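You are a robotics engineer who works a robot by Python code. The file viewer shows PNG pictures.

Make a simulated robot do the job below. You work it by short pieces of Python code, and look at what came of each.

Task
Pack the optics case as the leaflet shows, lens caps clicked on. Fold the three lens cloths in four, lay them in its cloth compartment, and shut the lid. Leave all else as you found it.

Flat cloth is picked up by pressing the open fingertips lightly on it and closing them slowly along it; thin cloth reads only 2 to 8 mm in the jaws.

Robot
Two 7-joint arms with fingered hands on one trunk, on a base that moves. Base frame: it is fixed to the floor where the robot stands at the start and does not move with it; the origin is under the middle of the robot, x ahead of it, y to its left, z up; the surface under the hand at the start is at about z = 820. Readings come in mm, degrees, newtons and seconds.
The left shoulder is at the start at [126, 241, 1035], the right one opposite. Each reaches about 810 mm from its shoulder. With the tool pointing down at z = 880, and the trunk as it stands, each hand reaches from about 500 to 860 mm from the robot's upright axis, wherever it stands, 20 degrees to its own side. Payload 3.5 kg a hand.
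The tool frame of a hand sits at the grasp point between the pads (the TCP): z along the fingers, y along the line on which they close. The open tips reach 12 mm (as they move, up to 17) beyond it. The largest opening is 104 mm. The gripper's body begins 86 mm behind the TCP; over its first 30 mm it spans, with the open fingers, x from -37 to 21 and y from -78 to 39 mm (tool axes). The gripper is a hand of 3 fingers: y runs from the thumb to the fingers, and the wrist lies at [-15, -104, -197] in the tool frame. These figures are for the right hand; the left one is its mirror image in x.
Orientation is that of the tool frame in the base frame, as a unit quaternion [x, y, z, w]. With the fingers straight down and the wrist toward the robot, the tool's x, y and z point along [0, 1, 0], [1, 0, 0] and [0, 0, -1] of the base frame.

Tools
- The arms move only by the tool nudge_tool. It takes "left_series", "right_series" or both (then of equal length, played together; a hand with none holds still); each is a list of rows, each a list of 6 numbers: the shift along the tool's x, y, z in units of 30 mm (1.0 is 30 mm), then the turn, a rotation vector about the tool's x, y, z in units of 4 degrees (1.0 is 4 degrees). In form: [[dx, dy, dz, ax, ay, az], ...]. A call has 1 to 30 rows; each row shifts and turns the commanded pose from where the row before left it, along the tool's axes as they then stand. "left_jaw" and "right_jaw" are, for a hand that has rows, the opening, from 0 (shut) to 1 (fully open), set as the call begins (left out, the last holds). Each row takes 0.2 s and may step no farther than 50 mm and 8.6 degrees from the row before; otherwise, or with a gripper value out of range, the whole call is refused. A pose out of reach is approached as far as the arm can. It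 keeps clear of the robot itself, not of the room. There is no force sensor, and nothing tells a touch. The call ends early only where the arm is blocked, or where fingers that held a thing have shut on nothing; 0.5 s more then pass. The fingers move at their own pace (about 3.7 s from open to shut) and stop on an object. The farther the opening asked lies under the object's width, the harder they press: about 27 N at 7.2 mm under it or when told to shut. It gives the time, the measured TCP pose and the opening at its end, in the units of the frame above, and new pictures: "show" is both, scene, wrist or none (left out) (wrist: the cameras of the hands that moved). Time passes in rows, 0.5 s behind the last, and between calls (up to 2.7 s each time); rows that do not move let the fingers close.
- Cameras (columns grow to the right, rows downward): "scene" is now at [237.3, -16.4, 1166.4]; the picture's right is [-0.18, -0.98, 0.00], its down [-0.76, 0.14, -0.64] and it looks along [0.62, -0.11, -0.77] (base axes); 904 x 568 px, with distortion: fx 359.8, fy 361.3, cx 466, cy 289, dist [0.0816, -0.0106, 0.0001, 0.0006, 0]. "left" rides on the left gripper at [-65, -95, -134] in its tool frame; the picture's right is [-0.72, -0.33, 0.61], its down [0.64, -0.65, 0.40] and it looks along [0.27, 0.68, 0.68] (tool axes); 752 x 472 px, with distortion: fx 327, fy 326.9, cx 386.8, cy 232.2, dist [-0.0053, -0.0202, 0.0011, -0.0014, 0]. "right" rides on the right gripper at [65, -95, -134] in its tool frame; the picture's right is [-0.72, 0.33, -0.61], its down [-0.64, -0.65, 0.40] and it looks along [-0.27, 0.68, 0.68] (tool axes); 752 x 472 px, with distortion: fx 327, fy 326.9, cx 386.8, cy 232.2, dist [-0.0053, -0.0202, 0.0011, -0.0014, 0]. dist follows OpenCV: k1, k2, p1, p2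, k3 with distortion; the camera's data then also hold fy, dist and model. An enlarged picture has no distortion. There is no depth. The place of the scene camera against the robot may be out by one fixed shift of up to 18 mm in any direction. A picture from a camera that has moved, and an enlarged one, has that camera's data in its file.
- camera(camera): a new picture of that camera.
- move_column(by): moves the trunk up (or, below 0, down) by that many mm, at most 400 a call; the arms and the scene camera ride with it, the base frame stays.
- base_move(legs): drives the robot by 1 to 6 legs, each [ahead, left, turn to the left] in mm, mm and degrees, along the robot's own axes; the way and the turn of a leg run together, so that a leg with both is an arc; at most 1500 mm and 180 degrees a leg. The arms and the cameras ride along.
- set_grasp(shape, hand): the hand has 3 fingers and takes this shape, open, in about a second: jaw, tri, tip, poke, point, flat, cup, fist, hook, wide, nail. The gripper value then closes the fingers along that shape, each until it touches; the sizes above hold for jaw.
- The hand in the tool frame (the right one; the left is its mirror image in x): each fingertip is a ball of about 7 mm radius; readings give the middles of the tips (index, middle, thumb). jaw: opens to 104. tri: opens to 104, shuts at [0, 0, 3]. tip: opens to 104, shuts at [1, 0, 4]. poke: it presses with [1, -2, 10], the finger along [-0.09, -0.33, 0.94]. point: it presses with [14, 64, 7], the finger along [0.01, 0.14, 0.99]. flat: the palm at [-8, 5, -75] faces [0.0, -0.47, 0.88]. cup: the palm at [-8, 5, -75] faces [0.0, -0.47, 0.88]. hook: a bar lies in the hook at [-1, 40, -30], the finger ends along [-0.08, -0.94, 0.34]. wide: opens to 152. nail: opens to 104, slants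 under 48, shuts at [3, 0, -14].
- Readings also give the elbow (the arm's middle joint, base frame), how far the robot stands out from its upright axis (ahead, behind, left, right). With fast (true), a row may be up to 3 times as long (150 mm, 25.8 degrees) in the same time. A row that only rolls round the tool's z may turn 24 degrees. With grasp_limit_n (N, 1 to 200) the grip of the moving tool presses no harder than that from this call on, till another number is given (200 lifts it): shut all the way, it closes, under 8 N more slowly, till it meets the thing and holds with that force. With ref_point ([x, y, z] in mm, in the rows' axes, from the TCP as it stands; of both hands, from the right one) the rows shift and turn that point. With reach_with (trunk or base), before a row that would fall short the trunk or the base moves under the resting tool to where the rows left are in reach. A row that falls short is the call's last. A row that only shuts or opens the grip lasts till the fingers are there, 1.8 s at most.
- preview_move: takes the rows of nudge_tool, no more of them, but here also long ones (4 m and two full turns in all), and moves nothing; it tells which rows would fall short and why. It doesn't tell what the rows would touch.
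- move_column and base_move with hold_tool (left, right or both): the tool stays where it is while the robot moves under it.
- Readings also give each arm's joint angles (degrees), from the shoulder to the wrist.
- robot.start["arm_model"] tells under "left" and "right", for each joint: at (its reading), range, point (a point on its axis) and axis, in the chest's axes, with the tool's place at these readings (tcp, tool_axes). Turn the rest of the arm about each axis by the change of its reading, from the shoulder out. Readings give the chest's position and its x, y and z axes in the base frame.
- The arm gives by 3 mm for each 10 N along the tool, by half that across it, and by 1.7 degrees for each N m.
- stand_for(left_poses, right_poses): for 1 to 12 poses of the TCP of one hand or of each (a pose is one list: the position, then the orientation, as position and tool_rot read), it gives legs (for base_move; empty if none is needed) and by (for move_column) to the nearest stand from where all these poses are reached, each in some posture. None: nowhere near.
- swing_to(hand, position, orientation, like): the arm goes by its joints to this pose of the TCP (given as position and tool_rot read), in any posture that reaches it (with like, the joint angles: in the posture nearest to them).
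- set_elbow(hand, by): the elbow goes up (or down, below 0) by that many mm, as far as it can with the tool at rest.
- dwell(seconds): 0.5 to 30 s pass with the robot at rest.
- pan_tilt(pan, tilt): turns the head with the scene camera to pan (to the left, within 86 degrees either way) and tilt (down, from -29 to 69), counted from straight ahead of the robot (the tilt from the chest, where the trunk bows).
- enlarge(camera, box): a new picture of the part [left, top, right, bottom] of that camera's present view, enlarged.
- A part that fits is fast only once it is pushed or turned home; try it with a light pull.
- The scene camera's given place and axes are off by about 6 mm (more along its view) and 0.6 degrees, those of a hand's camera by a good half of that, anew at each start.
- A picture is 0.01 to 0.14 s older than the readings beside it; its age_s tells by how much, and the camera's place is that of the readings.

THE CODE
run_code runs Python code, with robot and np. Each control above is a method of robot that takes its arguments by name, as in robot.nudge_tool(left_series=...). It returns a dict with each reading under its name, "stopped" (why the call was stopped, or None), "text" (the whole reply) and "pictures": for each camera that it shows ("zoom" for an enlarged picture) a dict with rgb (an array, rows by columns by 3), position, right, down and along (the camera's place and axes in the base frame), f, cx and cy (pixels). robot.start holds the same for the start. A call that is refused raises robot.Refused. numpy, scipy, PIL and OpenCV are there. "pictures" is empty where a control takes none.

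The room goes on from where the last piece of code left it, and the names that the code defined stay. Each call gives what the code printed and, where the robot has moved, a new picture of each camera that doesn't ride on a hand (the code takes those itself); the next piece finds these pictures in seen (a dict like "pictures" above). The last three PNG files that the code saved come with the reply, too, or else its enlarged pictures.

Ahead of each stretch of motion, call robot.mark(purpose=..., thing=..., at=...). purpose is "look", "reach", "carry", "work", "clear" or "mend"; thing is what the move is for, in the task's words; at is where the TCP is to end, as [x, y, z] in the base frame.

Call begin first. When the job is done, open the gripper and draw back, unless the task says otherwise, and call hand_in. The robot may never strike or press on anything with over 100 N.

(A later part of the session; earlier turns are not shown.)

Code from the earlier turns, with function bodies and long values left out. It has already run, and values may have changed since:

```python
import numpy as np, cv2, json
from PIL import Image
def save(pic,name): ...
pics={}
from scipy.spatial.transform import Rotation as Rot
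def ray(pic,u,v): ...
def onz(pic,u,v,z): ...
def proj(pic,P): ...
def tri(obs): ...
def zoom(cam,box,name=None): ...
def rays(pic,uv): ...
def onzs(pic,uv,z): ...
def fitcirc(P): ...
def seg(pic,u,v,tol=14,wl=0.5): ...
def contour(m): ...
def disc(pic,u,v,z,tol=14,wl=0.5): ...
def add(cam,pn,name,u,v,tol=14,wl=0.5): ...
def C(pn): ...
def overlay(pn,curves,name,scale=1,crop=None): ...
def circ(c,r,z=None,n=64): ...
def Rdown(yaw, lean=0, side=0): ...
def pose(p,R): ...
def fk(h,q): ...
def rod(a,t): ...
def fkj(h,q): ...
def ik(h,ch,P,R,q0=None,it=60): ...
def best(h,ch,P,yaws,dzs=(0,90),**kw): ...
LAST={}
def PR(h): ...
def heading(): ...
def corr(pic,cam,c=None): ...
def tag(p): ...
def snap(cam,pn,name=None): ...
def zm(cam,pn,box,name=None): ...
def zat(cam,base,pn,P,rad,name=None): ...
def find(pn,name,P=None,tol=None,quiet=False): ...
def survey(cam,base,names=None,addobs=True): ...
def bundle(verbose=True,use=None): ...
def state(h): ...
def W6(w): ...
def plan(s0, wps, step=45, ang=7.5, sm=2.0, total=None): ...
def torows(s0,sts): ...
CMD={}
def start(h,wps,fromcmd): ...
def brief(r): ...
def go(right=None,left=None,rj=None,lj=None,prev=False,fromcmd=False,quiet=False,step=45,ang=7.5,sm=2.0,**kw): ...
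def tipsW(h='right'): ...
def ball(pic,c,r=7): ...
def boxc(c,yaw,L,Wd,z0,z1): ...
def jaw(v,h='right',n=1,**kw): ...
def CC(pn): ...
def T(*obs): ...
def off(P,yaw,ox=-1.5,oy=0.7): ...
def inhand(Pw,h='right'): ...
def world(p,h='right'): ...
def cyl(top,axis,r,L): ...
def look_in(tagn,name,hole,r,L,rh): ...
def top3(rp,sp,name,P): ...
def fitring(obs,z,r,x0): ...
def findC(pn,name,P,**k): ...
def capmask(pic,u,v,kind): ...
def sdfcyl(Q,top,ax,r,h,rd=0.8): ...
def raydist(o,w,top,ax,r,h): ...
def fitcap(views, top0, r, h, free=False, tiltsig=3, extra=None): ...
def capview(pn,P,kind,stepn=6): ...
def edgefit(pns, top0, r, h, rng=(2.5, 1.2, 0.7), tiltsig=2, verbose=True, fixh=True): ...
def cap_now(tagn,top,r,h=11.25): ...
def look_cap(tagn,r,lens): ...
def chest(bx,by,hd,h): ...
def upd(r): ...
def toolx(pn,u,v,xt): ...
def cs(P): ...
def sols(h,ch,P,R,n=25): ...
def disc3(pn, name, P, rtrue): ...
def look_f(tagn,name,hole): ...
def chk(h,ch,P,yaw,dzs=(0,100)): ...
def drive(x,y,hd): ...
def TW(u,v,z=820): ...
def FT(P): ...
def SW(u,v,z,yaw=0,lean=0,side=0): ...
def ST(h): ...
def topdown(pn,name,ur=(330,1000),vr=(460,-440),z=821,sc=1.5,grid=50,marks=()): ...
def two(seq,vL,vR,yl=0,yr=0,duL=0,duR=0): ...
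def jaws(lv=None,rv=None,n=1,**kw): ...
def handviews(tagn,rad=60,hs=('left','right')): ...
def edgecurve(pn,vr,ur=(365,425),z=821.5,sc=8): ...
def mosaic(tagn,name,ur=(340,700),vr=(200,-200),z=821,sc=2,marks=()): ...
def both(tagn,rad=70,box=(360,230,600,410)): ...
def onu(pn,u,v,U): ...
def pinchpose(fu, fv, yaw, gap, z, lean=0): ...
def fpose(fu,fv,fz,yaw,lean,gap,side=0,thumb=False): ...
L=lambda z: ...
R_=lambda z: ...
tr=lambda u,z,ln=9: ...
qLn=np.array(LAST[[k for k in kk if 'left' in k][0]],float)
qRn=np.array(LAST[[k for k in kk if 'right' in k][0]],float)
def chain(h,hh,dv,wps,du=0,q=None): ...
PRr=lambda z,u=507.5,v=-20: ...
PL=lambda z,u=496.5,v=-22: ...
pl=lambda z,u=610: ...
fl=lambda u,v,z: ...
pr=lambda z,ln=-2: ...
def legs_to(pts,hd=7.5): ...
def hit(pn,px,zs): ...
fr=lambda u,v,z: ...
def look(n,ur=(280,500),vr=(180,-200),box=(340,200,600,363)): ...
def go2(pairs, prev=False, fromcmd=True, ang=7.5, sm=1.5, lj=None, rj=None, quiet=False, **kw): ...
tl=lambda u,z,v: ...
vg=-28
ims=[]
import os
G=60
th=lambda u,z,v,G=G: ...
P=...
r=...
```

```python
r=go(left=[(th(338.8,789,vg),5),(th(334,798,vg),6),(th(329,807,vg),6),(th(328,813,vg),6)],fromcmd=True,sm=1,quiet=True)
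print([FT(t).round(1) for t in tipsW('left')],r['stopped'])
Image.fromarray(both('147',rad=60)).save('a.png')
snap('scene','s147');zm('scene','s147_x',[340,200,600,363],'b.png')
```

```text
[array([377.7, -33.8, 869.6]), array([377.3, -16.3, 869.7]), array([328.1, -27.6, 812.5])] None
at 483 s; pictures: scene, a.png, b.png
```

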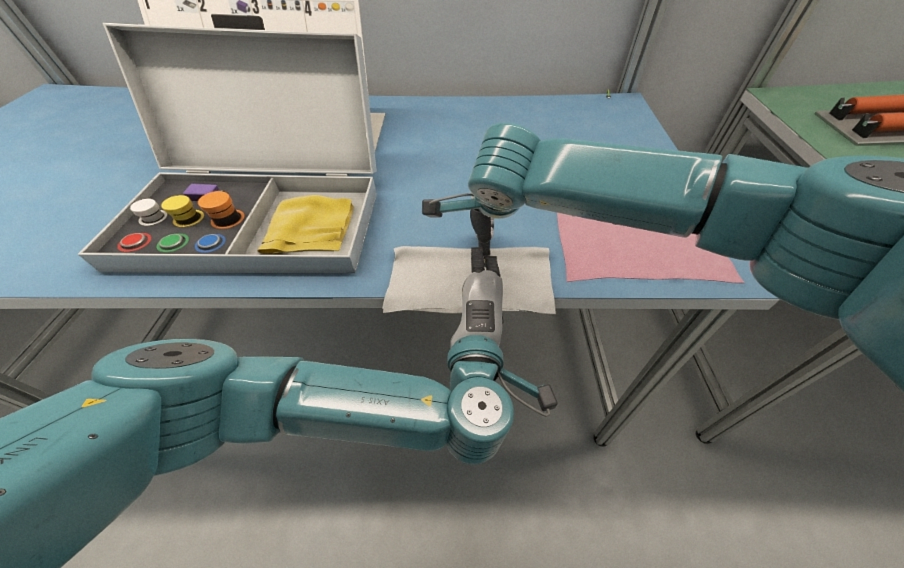

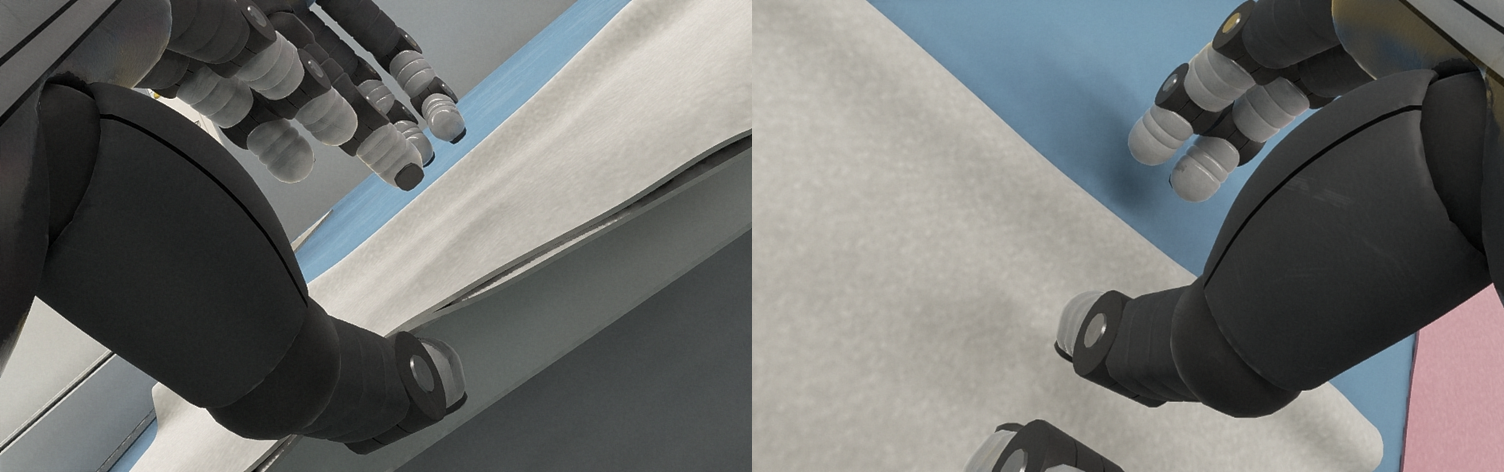

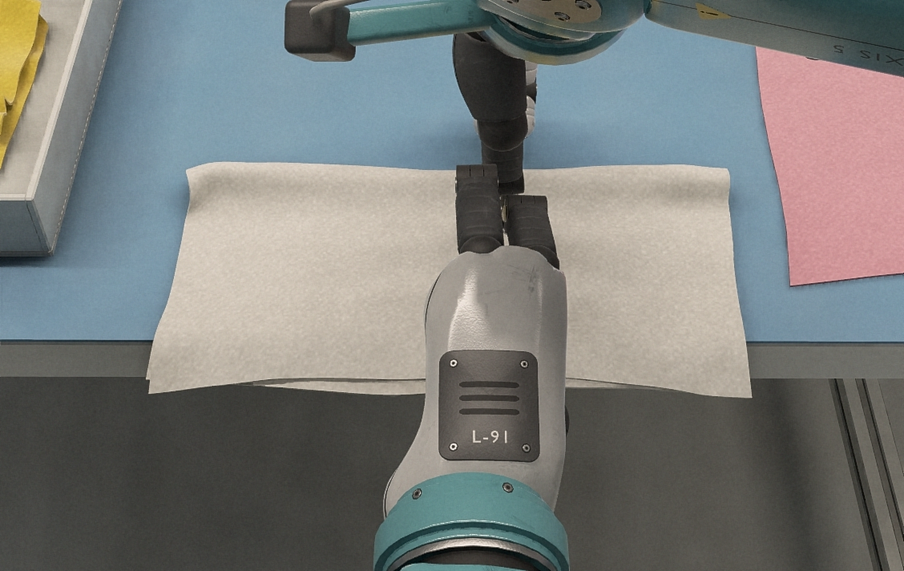

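```python
P=[(th(333,815,vg,52),SW(444,vg,840,0,-2),5),(th(337.4,822.5,vg,44),SW(444,vg,832.2,0,-2),5)]
r=go2(P,lj=44/104,sm=0.5,quiet=True)
for h in('left','right'): print(h,[FT(t).round(1) for t in tipsW(h)],FT(CMD[h][:3]),ST(h))
a=both('148',rad=60)
r=go(left=[SW(340.8,vg,831.2,0,50)],right=[SW(444,vg,832.2,0,-2)],step=3,sm=0,lj=0,rj=0,grasp_limit_n=15,fromcmd=True)
for h in('left','right'): print(h,LAST[h+'_fingertips'],FT(CMD[h][:3]),ST(h))
Image.fromarray(np.concatenate([a,both('149',rad=50)],0)).save('a.png')
snap('scene','s149');zm('scene','s149_x',[340,200,600,363],'b.png')
```

```text
left [array([376.8, -33.3, 866.4]), array([377. , -16.3, 866.4]), array([339.1, -27.4, 822.9])] [354.6 -28.  847. ] [355.  -27.3 846.7  -0.   50.1   0.2]
right [array([470.6, -22.7, 828.6]), array([470.4, -40.3, 828.6]), array([415.8, -29.5, 831.6])] [444.  -28.  832.2] [443.7 -28.9 833.5   0.1  -2.2   0.1]
left [ 387.3 -872.6  831.4    7.    50.1    0.2] gap 0.0 q [  61.   10. -101.   98.  -38.  -95.  100.]
right [ 489.8 -861.7  833.7    7.1   -2.2    0.1] gap 0.0 q [  88.   11.  -91.   73. -133.   69. -109.]
t 486.8 stopped None trunk [-235.0, 519.0]
left [[-6.4, 2.3, 4.6], [11.4, 2.8, 4.6], [-0.6, -12.5, 4.3]] [340.8 -28.  831.2] [341.  -27.4 831.4  -0.   50.1   0.2]
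right [[6.7, 4.3, 4.9], [-11.7, 1.6, 5.0], [0.5, -9.7, 4.9]] [444.  -28.  832.2] [444.1 -29.  833.7   0.1  -2.2   0.1]
at 488 s; pictures: scene, a.png, b.png
```

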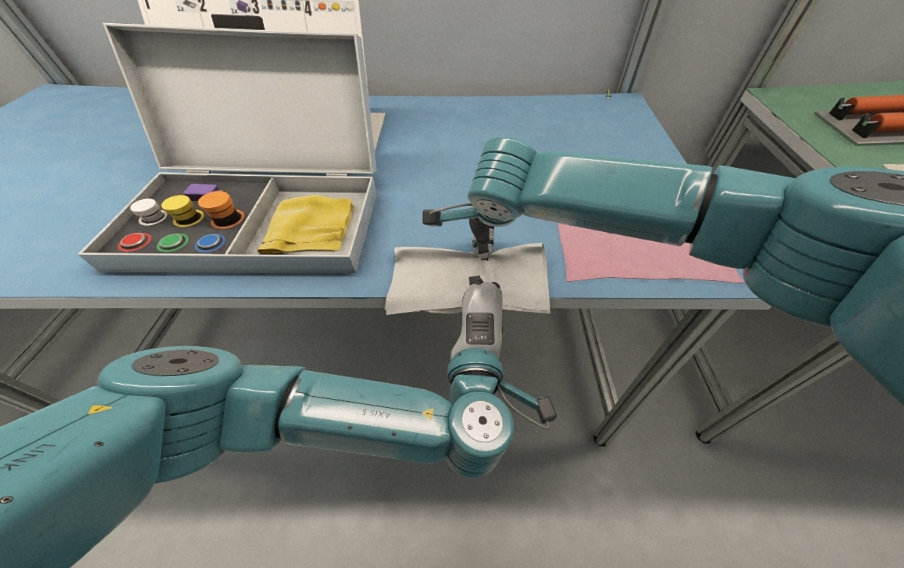

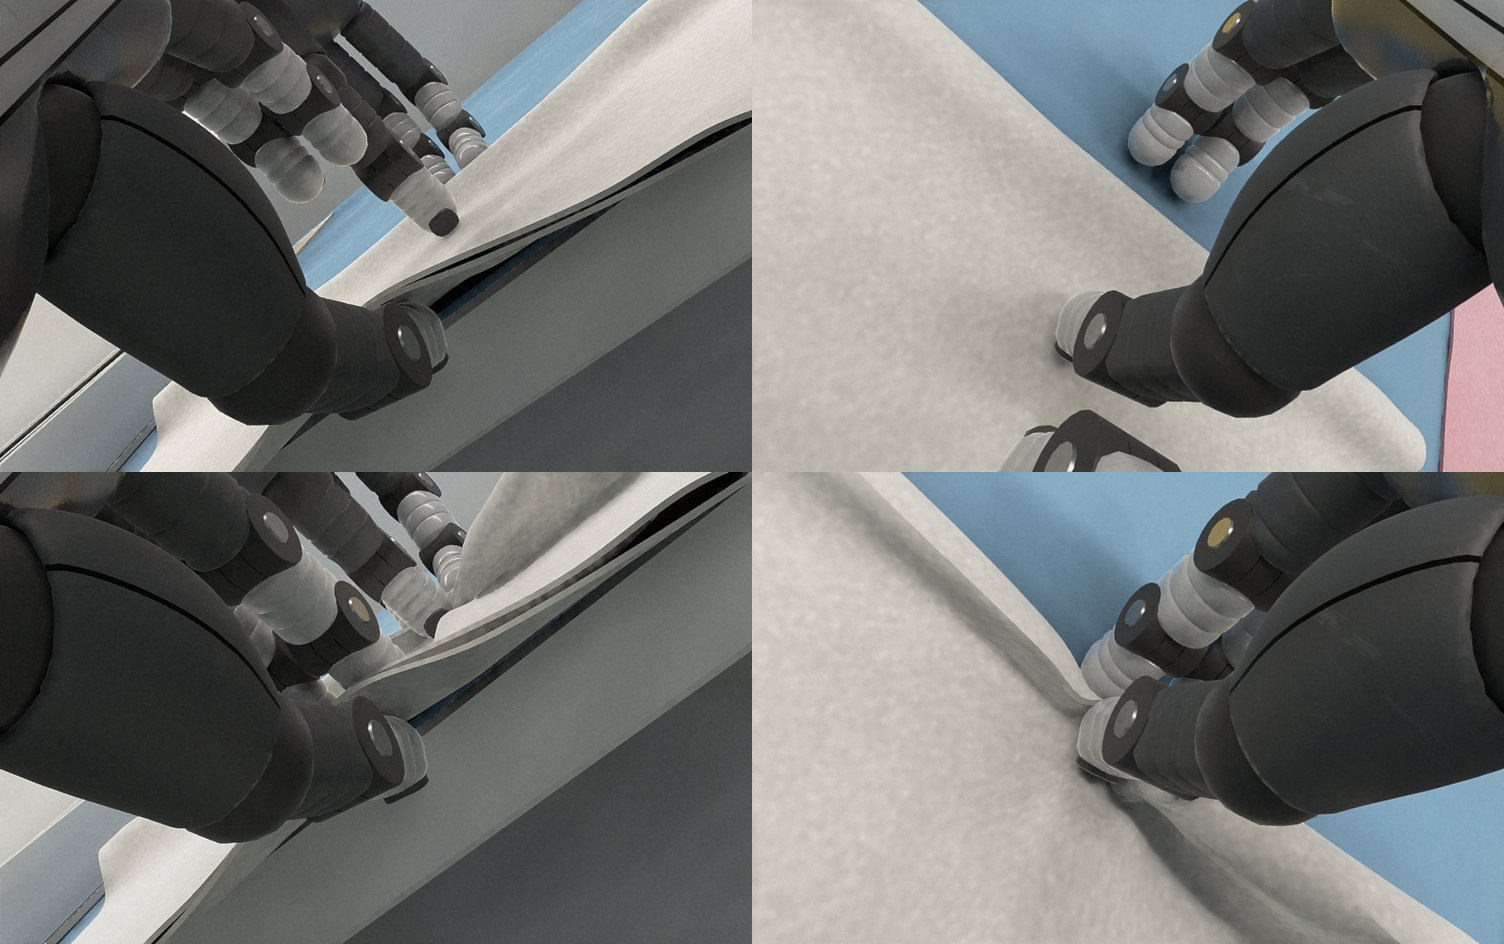

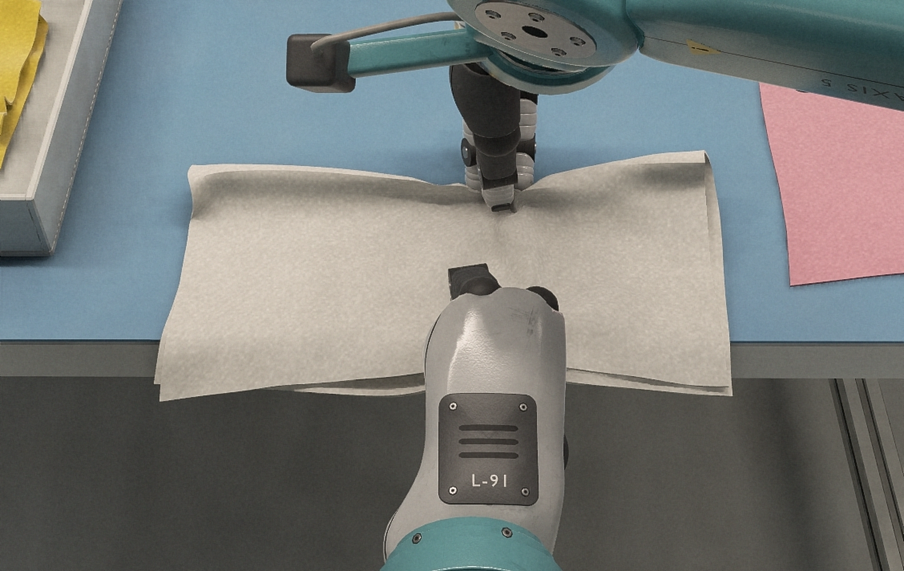

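```python
sw=[(130,1000,0),(130,945,0),(185,925,-10),(240,903,-20),(290,878,-20),(338,853,-20)]
for du in(-62,-90):
 for dv in(120,150,180,210,280):
    L=[SW(462,v,z,0,22,s) for v,z,s in sw];R=[SW(566,v,z,0,-6,s/2) for v,z,s in sw]
    print(du,dv,chain('left',100,dv,L,du=du,q=np.array(LAST['left_joint angles'])),chain('right',100,dv,R,du=du,q=np.array(LAST['right_joint angles'])))
print(qLn,qRn)
```

```text
-62 120 [(17, 118), (18, 117), (17, 127), (14, 129), (16, 128), (20, 124)] [(28, 66), (29, 68), (14, 50), (-186, 2), (-162, 19), (-220, 21)]
-62 150 [(17, 113), (18, 112), (20, 124), (16, 128), (16, 127), (19, 125)] [(34, 71), (34, 73), (20, 59), (1, 31), (-252, 2), (-261, 2)]
-62 180 [(16, 108), (18, 107), (24, 120), (17, 126), (17, 127), (19, 125)] [(39, 76), (39, 77), (26, 66), (10, 46), (-128, 13), (-113, 22)]
-62 210 [(16, 102), (18, 101), (23, 116), (20, 123), (18, 125), (19, 124)] [(41, 79), (45, 81), (32, 71), (17, 55), (4, 35), (-230, 2)]
-62 280 [(9, 85), (9, 85), (22, 103), (28, 115), (24, 119), (22, 121)] [(42, 85), (46, 86), (44, 81), (31, 71), (21, 60), (10, 43)]
-90 120 [(20, 112), (21, 112), (23, 121), (20, 123), (22, 122), (26, 118)] [(24, 54), (25, 57), (7, 33), (-80, 18), (-175, 29), (-308, 3)]
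-90 150 [(19, 108), (21, 107), (26, 118), (22, 122), (22, 121), (25, 119)] [(30, 60), (31, 62), (16, 45), (-125, 6), (-118, 24), (-219, 31)]
-90 180 [(18, 102), (21, 102), (29, 114), (23, 120), (23, 121), (25, 119)] [(35, 65), (36, 67), (22, 54), (2, 23), (-97, 13), (-162, 29)]
-90 210 [(19, 96), (21, 96), (28, 110), (26, 118), (24, 119), (25, 119)] [(40, 69), (41, 71), (28, 60), (12, 41), (-136, 4), (-189, 2)]
-90 280 [(9, 80), (9, 79), (26, 98), (34, 110), (30, 114), (28, 115)] [(43, 75), (47, 77), (40, 71), (27, 60), (17, 46), (-26, 15)]
[  74.7   20.3 -102.3   79.    22.5  -56.    88.6] [  68.5   29.7  -92.9   84.9 -160.8   56.3  -98. ]
at 488 s; pictures: none, as the robot has not moved
```

```python
robot.mark(purpose='work',thing='white lens cloth: second fold',at=[float(x) for x in TW(344,vg,1010)])
P=[(SW(341.5,vg,850,0,49),SW(445,vg,853,0,-2),8),(SW(343,vg,880,0,44),SW(446,vg,882,0,-3),18),(SW(344,vg,945,0,32),SW(447,vg,946,0,-5),25),(SW(344,vg,1005,0,22),SW(448,vg,1005,0,-6),25)]
r=go2(P,prev=True)
if 'every row' in r['text']:
    r=go2(P)
    for h in('left','right'): print(h,LAST[h+'_fingertips'],ST(h))
    snap('left','l150');snap('right','r150');snap('scene','s150')
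    Image.fromarray(np.concatenate([np.asarray(pics[k]['rgb']).astype(np.uint8) for k in('l150','r150')],1)).save('a.png')
```

```text
11 rows: every row is in reach
left fingertips at the last pose, as now bent (base frame): [[394.0, -874.0, 1002.0], [390.0, -860.0, 1001.0], [383.0, -871.0, 999.0]]
right fingertips at the last pose, as now bent (base frame): [[491.0, -852.0, 1002.0], [494.0, -872.0, 1001.0], [485.0, -862.0, 1002.0]]
left [ 389.6 -871.9 1004.9    6.9   22.2   -0.2] gap 0.0 q [  79.    7.  -68.  113.   12. -110.   71.]
right [ 493.4 -860.5 1005.4    7.2   -5.9    0.1] gap 0.0 q [ 105.   10.  -82.   69. -116.   84. -121.]
t 490.7 stopped None trunk [-235.0, 519.0]
left [[-2.0, 1.8, 3.8], [12.3, 0.3, 4.3], [2.4, -10.0, 4.0]] [ 343.4  -26.9 1004.9   -0.1   22.2   -0.2]
right [[9.2, -1.1, 2.9], [-11.1, -0.5, 3.8], [0.5, -7.6, 4.5]] [ 447.8  -28.3 1005.4    0.2   -5.9    0.1]
at 491 s; pictures: scene, a.png
```

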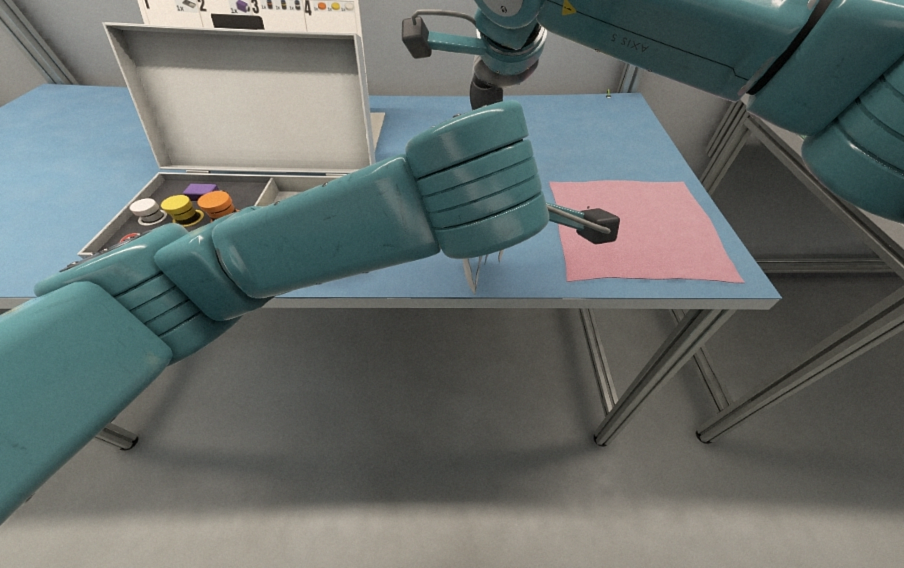

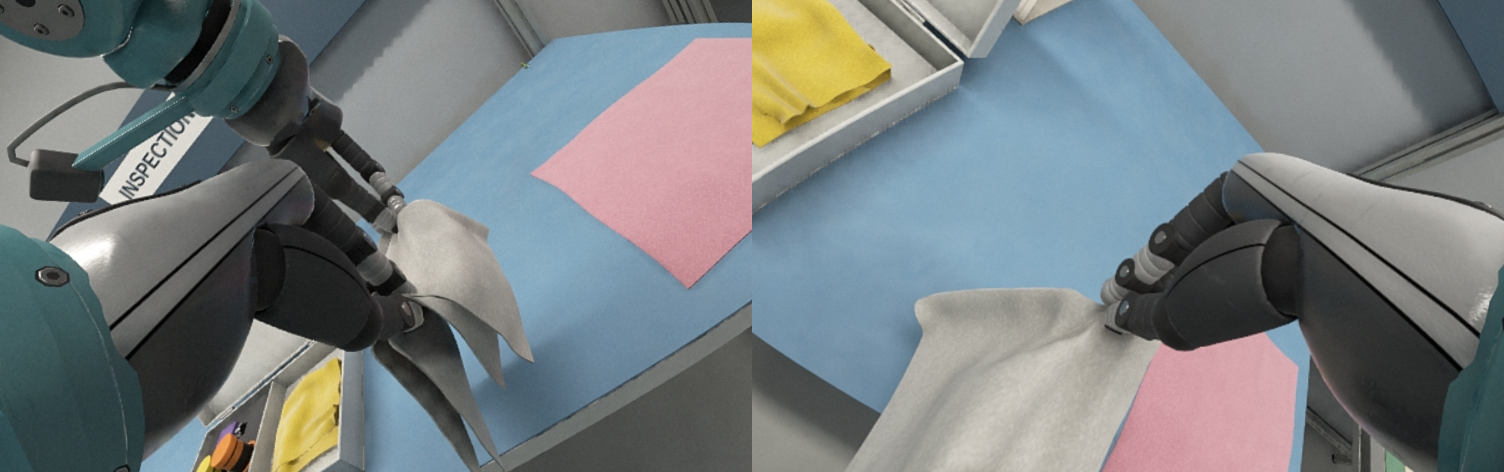

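```python
robot.mark(purpose='carry',thing='white lens cloth to the cloth compartment',at=[float(x) for x in TW(462,338,855)])
r=upd(robot.base_move(legs=legs_to([(-64,140)])));CMD.clear()
print(r['stopped'],FT([*LAST['robot x, y, heading'][:2],0]),LAST['robot x, y, heading'],ST('left'),ST('right'))
r=upd(robot.base_move(legs=legs_to([(-60,270)]),hold_tool='both'));CMD.clear()
print(r['stopped'],FT([*LAST['robot x, y, heading'][:2],0]),LAST['robot x, y, heading'],ST('left'),ST('right'));brief(r)
snap('left','l151');snap('right','r151');snap('scene','s151')
Image.fromarray(np.concatenate([np.asarray(pics[k]['rgb']).astype(np.uint8) for k in('l151','r151')],1)).save('a.png')
```

```text
None [-61.4 136.5   0. ] [-32.1, -759.0, 7.4] [ 468.5  117.2 1004.4   -0.    22.    -0.1] [ 572.5  116.3 1004.8    0.2   -5.9   -0. ]
None [-63.7 266.2   0. ] [-50.2, -630.6, 7.5] [ 467.8  117.2 1004.8    0.1   22.1   -0.1] [ 571.4  116.2 1005.1    0.3   -5.8   -0. ]
left [ 495.5 -713.7 1004.8    7.1   22.1   -0.1] gap 0.0 q [  82.  -18.  -72.   85.    7. -105.   74.]
right [ 598.5 -702.  1005.1    7.3   -5.8   -0. ] gap 0.0 q [ 104.   32.  -80.   84. -113.   82. -128.]
t 496.5 stopped None trunk [-234.0, 520.0]
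at 497 s; pictures: scene, a.png
```

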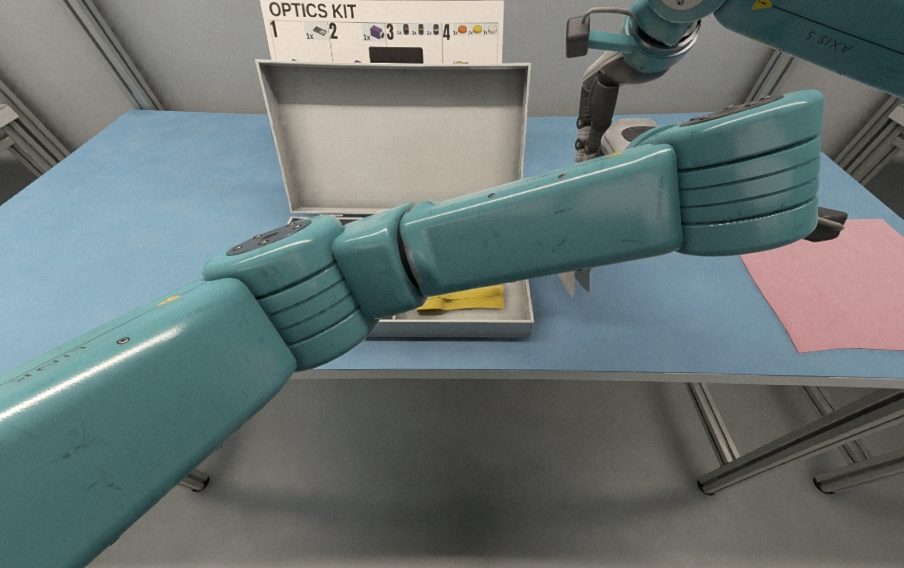

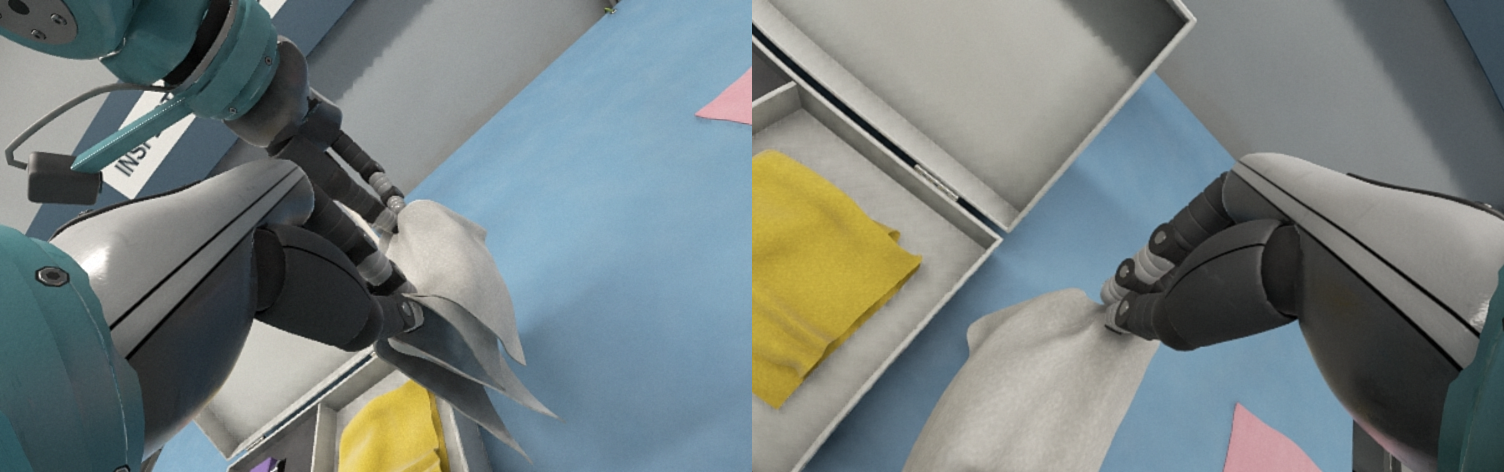

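```python
sw=[(150,972,30),(185,932,30),(240,906,25),(290,880,20),(330,857,14)]
P=[(SW(465,v,z,0,22),SW(569,v,z-1,0,-6),s) for v,z,s in sw]
r=go2(P,prev=True,fromcmd=False)
if 'every row' in r['text']:
    r=go2(P,fromcmd=False)
    for h in('left','right'): print(h,LAST[h+'_fingertips'],ST(h))
    snap('left','l152');snap('right','r152');snap('scene','s152')
    Image.fromarray(np.concatenate([np.asarray(pics[k]['rgb']).astype(np.uint8) for k in('l152','r152')],1)).save('a.png')
    zm('scene','s152_x',[360,200,580,338],'b.png')
```

```text
14 rows: every row is in reach
left fingertips at the last pose, as now bent (base frame): [[470.0, -505.0, 854.0], [466.0, -491.0, 853.0], [458.0, -502.0, 850.0]]
right fingertips at the last pose, as now bent (base frame): [[567.0, -481.0, 854.0], [570.0, -501.0, 852.0], [561.0, -491.0, 853.0]]
left [ 467.1 -503.3  856.9    7.    22.    -0.2] gap 0.0 q [ 81.  26. -97. 119.   8. -91.  96.]
right [ 569.4 -490.7  856.     7.2   -5.9    0.1] gap 0.0 q [  91.   -5.  -89.   54. -127.   71. -114.]
t 501.2 stopped None trunk [-234.0, 520.0]
left [[-2.0, 1.8, 3.8], [12.3, 0.3, 4.3], [2.4, -10.0, 4.0]] [465.2 329.5 856.9  -0.   22.   -0.2]
right [[9.2, -1.1, 2.9], [-11.1, -0.5, 3.8], [-1.1, -7.6, 3.2]] [568.3 329.5 856.    0.2  -5.9   0.1]
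at 501 s; pictures: scene, a.png, b.png
```

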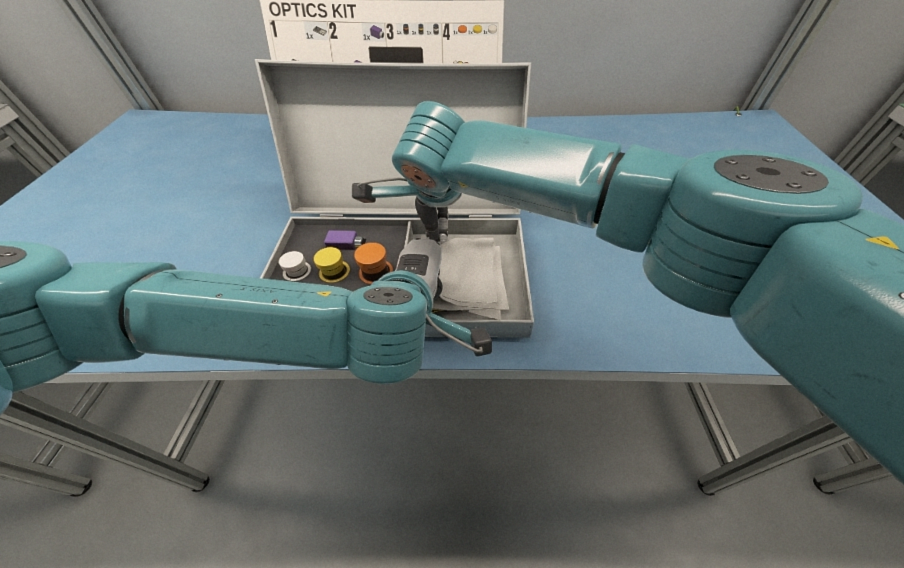

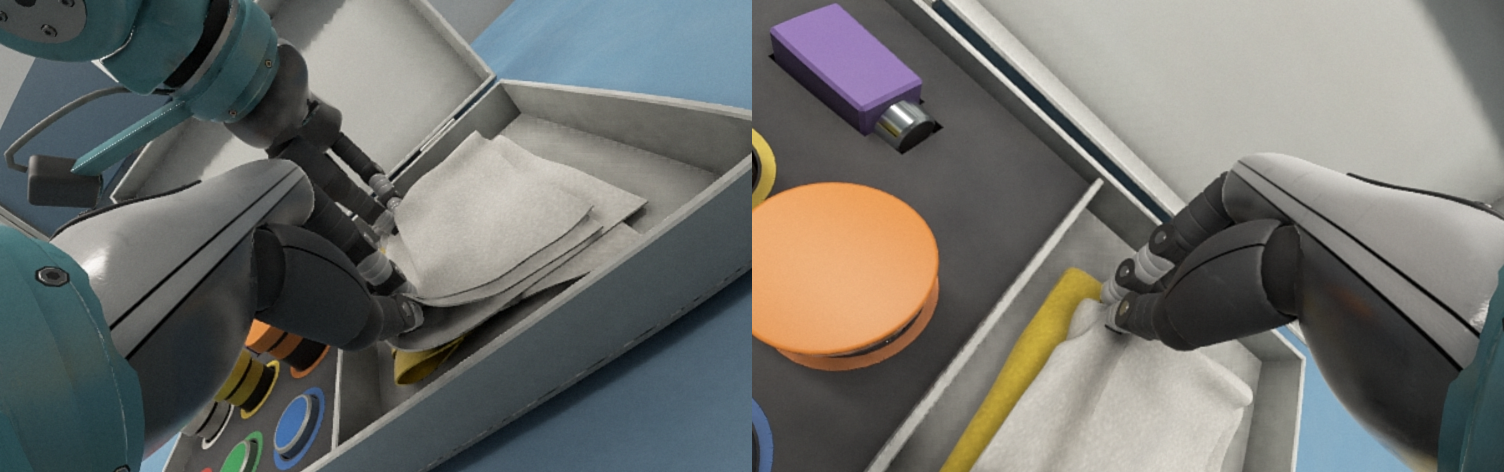

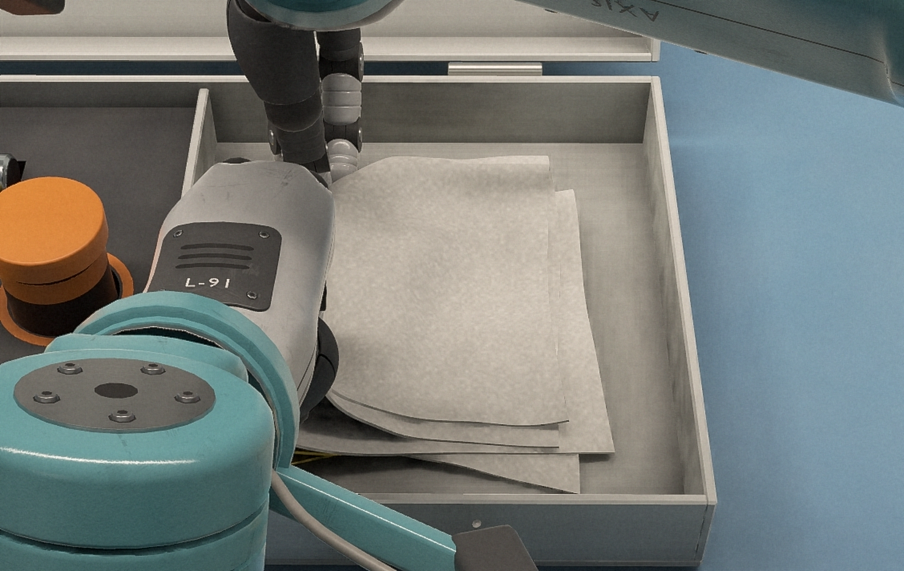

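```python
zm('left','l152_x',[420,110,700,286],'a.png')
topdown('s152_x','b.png',ur=(390,630),vr=(390,170),z=835,sc=3,grid=20)
```

```text
at 501 s; pictures: a.png, b.png
```

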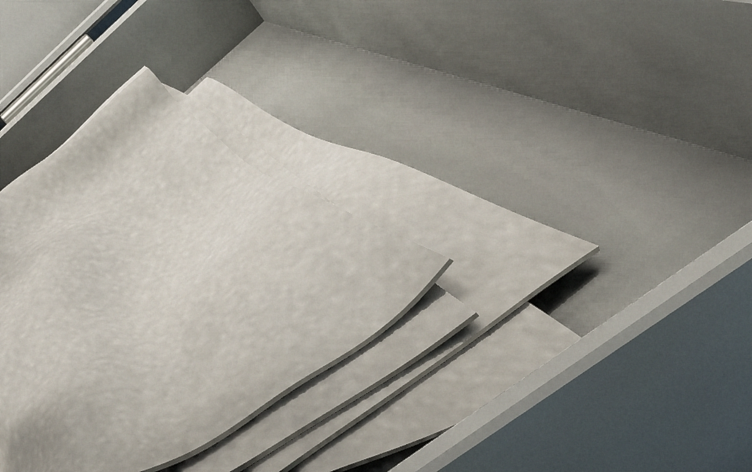

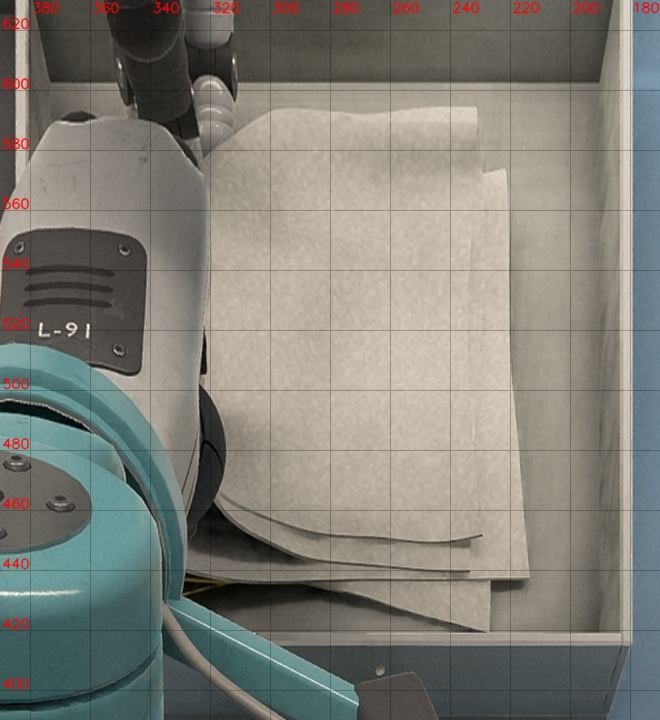

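```python
for nm,a,b in (('top',(568,421),(453,260)),('2nd',(558,446),(478,314)),('3rd',(613,453),(599,246)),('farTop',(549,156),(147,67)),('farBot',(574,190),(208,78))):
    P,e=T(('s152_x',*a),('l152_x',*b));print(nm,FT(P).round(1),np.round(e,1))
print(hit('s152_x',(579,493),[824,827,830]))
```

```text
top [447.7 230.5 840.4] [0.5 0.5]
2nd [441.2 234.  834. ] [0.5 0.5]
3rd [441.3 213.9 830.2] [0.7 0.7]
farTop [568.7 233.2 858. ] [0.2 0.2]
farBot [562.4 222.9 845.3] [0.6 0.6]
[array([427., 226., 824.]), array([425., 226., 827.]), array([423., 227., 830.])]
at 501 s; pictures: none, as the robot has not moved
```

```python
r=go2([(SW(461,324,853,0,22),SW(566,324,853,0,-6),5)],sm=0.5,quiet=True)
robot.mark(purpose='clear',thing='white lens cloth',at=[float(x) for x in TW(432,324,910)])
r=jaws(0.2,0.2)
P=[(SW(448,324,857,0,22),SW(566,324,862,0,-6),8),(SW(438,324,872,0,22),SW(566,324,880,0,-6),14),(SW(434,330,900,0,22),SW(566,320,905,0,-6),25)]
r=go2(P,prev=True)
if 'every row' in r['text']:
    r=go2(P)
    snap('left','l153');snap('right','r153');snap('scene','s153')
    Image.fromarray(np.concatenate([np.asarray(pics[k]['rgb']).astype(np.uint8) for k in('l153','r153')],1)).save('a.png')
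    zm('scene','s153_x',[360,200,580,338],'b.png')
```

```text
left gap 21.7 tips [[-6.2, 17.6, 4.0], [10.6, 18.4, 5.0], [0.4, -17.9, 3.5]] [460.8 323.7 853.1  -0.   22.   -0.1]
right gap 22.4 tips [[6.0, 18.1, 4.6], [-11.4, 18.0, 4.1], [0.0, -19.3, 2.3]] [565.9 324.  853.5   0.1  -5.8   0.1]
t 503.8 None
6 rows: every row is in reach
left fingertips at the last pose, as now bent (base frame): [[454.0, -511.0, 903.0], [452.0, -494.0, 903.0], [420.0, -509.0, 891.0]]
right fingertips at the last pose, as now bent (base frame): [[584.0, -492.0, 900.0], [586.0, -509.0, 900.0], [548.0, -503.0, 904.0]]
left [ 435.9 -507.   900.2    7.    22.    -0.1] gap 20.7 q [  83.   27.  -94.  128.   12. -100.   95.]
right [ 568.3 -501.   905.4    7.2   -5.9    0.1] gap 22.4 q [  96.   -2.  -87.   60. -124.   76. -114.]
t 505.5 stopped None trunk [-234.0, 520.0]
at 506 s; pictures: scene, a.png, b.png
```

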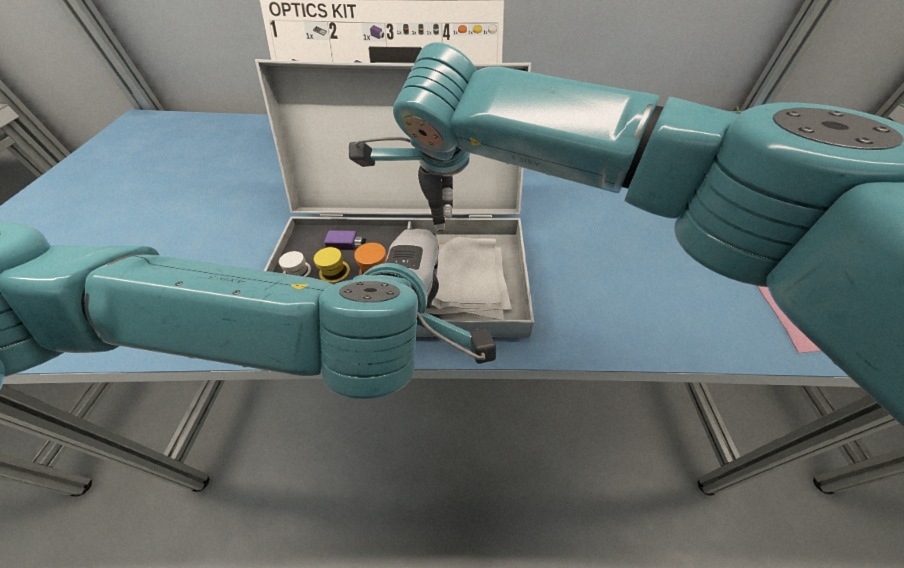

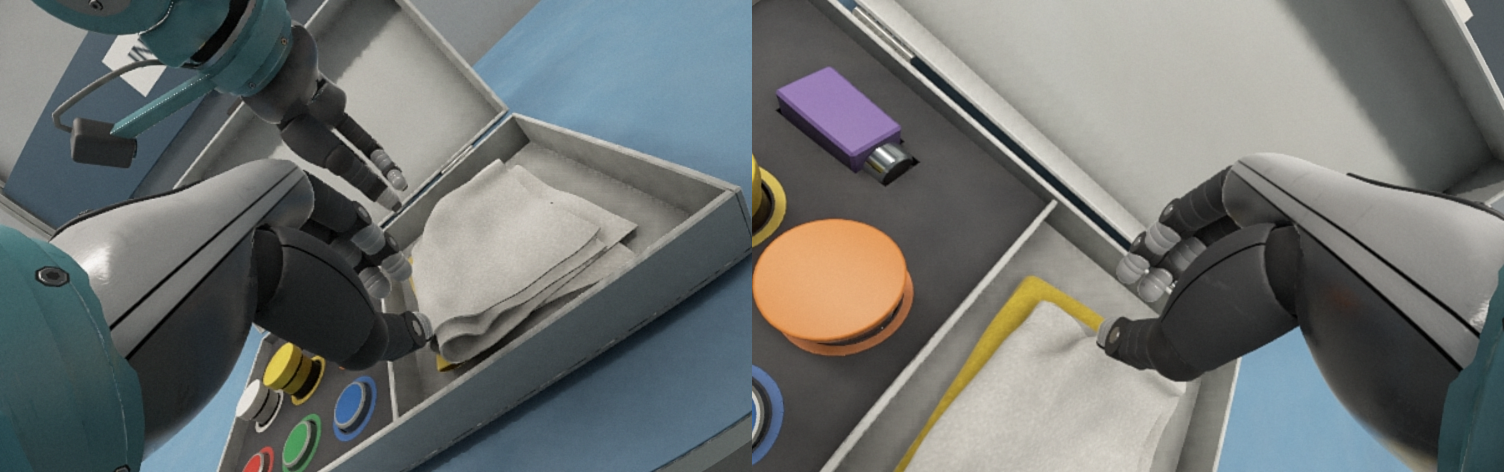

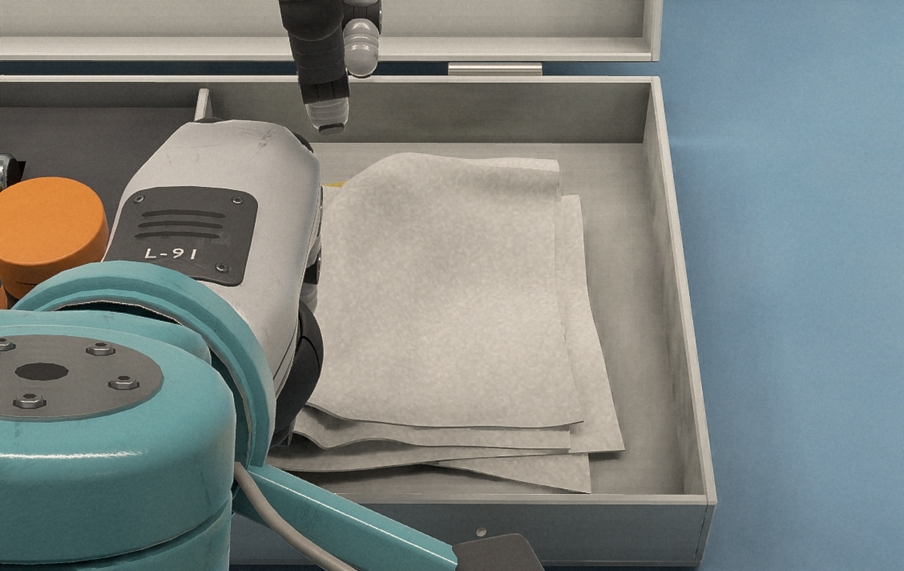

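```python
ims=[]
for pn in('r153','s153_x','l153'):
    topdown(pn,'a.png',ur=(400,620),vr=(390,190),z=848,sc=2.6,grid=20);ims.append(np.array(Image.open('a.png')))
Image.fromarray(np.concatenate(ims,1)).save('a.png')
for nm,a,b in (('farTop',('s153_x',558,159),('l153',498,159)),):
    P,e=T(a,b);print(nm,FT(P).round(1),np.round(e,1))
```

```text
farTop [568.4 229.7 856.8] [0.5 0.5]
at 506 s; pictures: a.png
```

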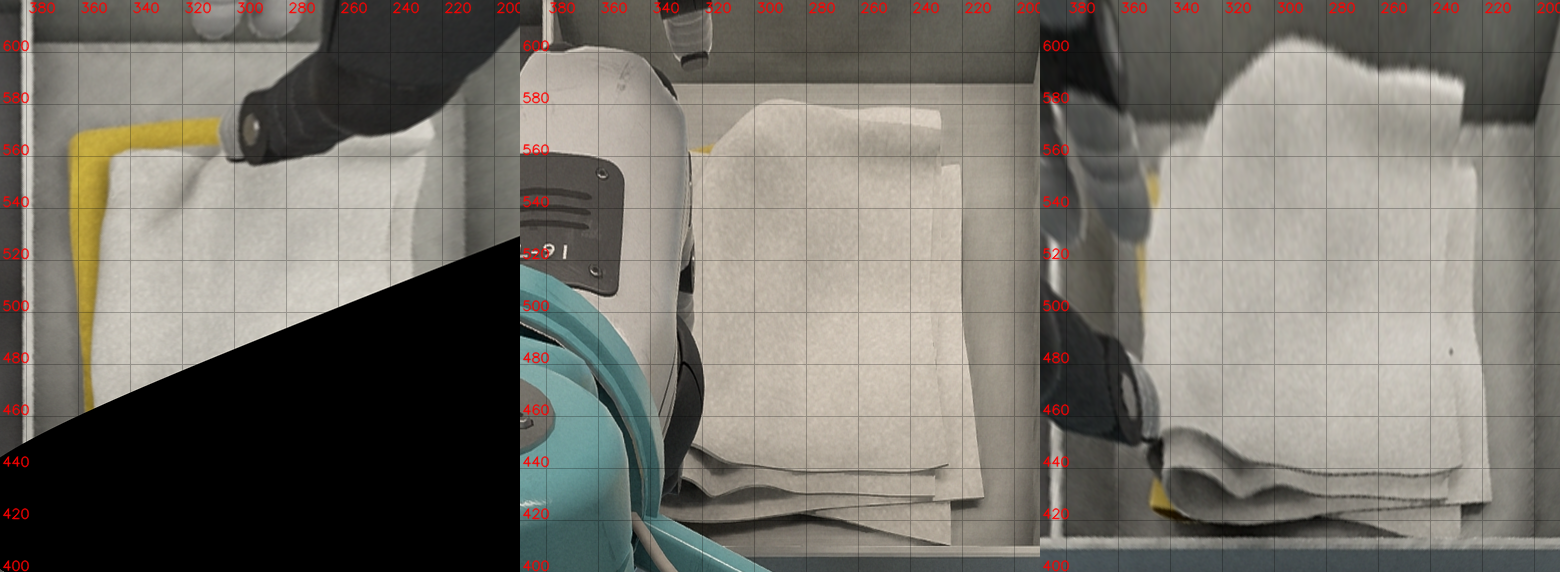

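```python
robot.mark(purpose='work',thing='white lens cloth: pat the fold flat',at=[float(x) for x in TW(466,335,853)])
P=[(SW(462,335,882,0,22),SW(551,292,885,0,-10),20),(SW(466,335,866,0,22),SW(549,288,866,0,-10),12),(SW(467,335,853,0,22),SW(549,288,850,0,-10),6)]
r=go2(P,prev=True)
if 'every row' in r['text']:
    r=go2(P)
    for h in('left','right'): print(h,[FT(t).round(1) for t in tipsW(h)],FT(CMD[h][:3]),ST(h))
    snap('left','l154');snap('right','r154');snap('scene','s154')
    Image.fromarray(np.concatenate([np.asarray(pics[k]['rgb']).astype(np.uint8) for k in('l154','r154')],1)).save('a.png')
```

```text
8 rows: every row is in reach
left fingertips at the last pose, as now bent (base frame): [[485.0, -502.0, 856.0], [484.0, -485.0, 856.0], [452.0, -500.0, 844.0]]
right fingertips at the last pose, as now bent (base frame): [[571.0, -526.0, 843.0], [573.0, -543.0, 843.0], [535.0, -537.0, 851.0]]
left [ 468.  -497.8  853.1    7.    22.    -0.1] gap 20.7 q [ 80.  27. -97. 119.   7. -90.  96.]
right [ 554.5 -533.9  850.6    7.    -9.9    0.1] gap 22.4 q [  91.    4.  -89.   66. -124.   74. -113.]
t 507.6 stopped None trunk [-234.0, 520.0]
left [array([484. , 328.4, 856.1]), array([485.7, 345.4, 855.3]), array([452. , 335. , 843.3])] [467. 335. 853.] [466.8 334.8 853.1  -0.   22.   -0.1]
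right [array([565. , 293.7, 843.8]), array([565.3, 277. , 843.4]), array([528.8, 288.4, 851.7])] [549. 288. 850.] [548.2 288.4 850.6   0.   -9.9   0.1]
at 508 s; pictures: scene, a.png
```

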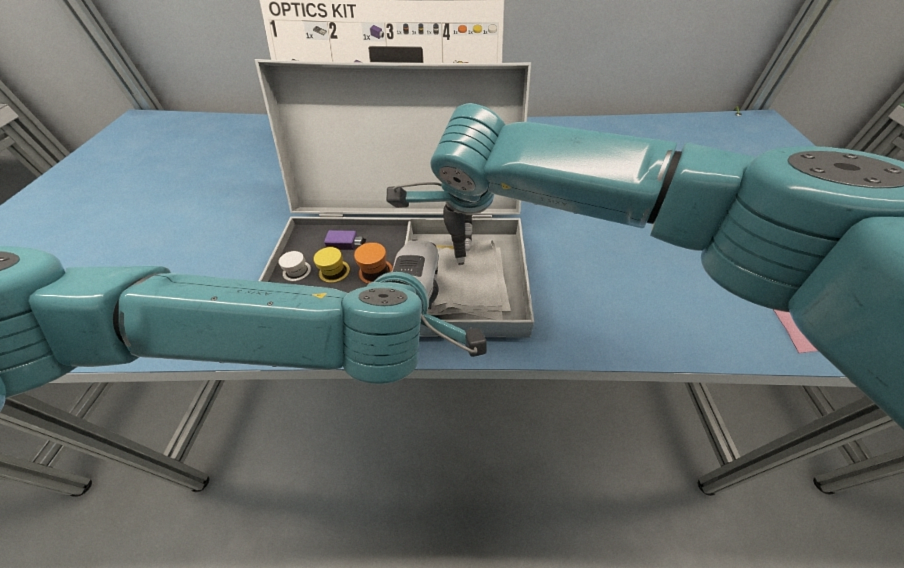

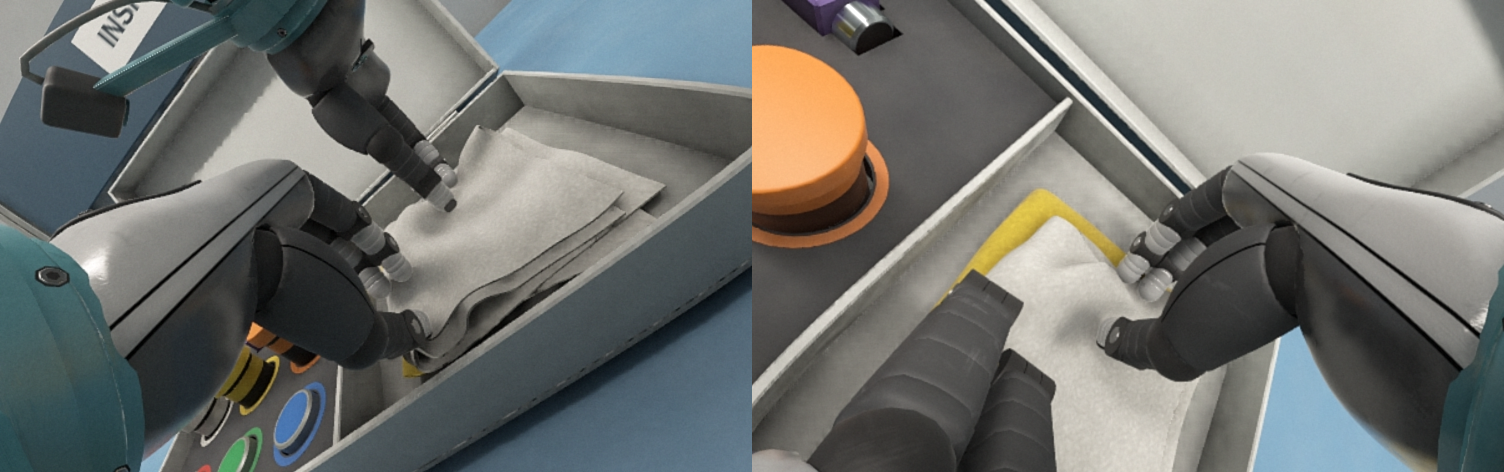

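```python
robot.mark(purpose='clear',thing='white lens cloth',at=[float(x) for x in TW(560,380,935)])
P=[(SW(465,335,880,0,22),SW(550,286,880,0,-10),15),(SW(462,360,915,0,20),SW(562,215,920,0,-5),40),(SW(500,380,935,0,8),SW(570,160,935,0,0),40),(SW(565,380,935,0,0),SW(570,152,935,0,0),40)]
r=go2(P,prev=True)
if 'every row' in r['text']:
    r=go2(P,lj=44/104,rj=44/104)
    snap('left','l155');snap('right','r155');snap('scene','s155')
    zm('scene','s155_x',[360,200,580,338],'b.png')
    Image.fromarray(np.concatenate([np.asarray(pics[k]['rgb']).astype(np.uint8) for k in('l155','r155')],1)).save('a.png')
for px in((705,440),(603,442),(904,400),(904,560),(904,340)): print(px,hit('s146',px,[0]))
for px in((748,89),(904,200),(904,170)): print(px,hit('s146',px,[820]))
topdown('s146','c.png',ur=(-400,1400),vr=(400,-1600),z=0,sc=.45,grid=200)
```

```text
9 rows: every row is in reach
left fingertips at the last pose, as now bent (base frame): [[577.0, -446.0, 931.0], [576.0, -429.0, 931.0], [540.0, -444.0, 932.0]]
right fingertips at the last pose, as now bent (base frame): [[608.0, -659.0, 931.0], [611.0, -676.0, 931.0], [573.0, -669.0, 932.0]]
left [ 559.8 -440.9  934.8    6.6    0.2   -0. ] gap 43.1 q [ 94.  27. -81.  90.  51. -78.  63.]
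right [ 591.8 -667.   935.6    7.1   -0.2    0.3] gap 44.1 q [  97.   30.  -85.   90. -126.   75. -116.]
t 510.2 stopped None trunk [-234.0, 520.0]
(705, 440) [array([ 407., -780.,    0.])]
(603, 442) [array([ 390., -451.,    0.])]
(904, 400) [array([  565., -1475.,     0.])]
(904, 560) [array([  126., -1150.,     0.])]
(904, 340) [array([  802., -1646.,     0.])]
(748, 89) [array([1059., -749.,  820.])]
(904, 200) [array([ 575., -792.,  820.])]
(904, 170) [array([ 669., -856.,  820.])]
at 510 s; pictures: scene, b.png, a.png, c.png
```

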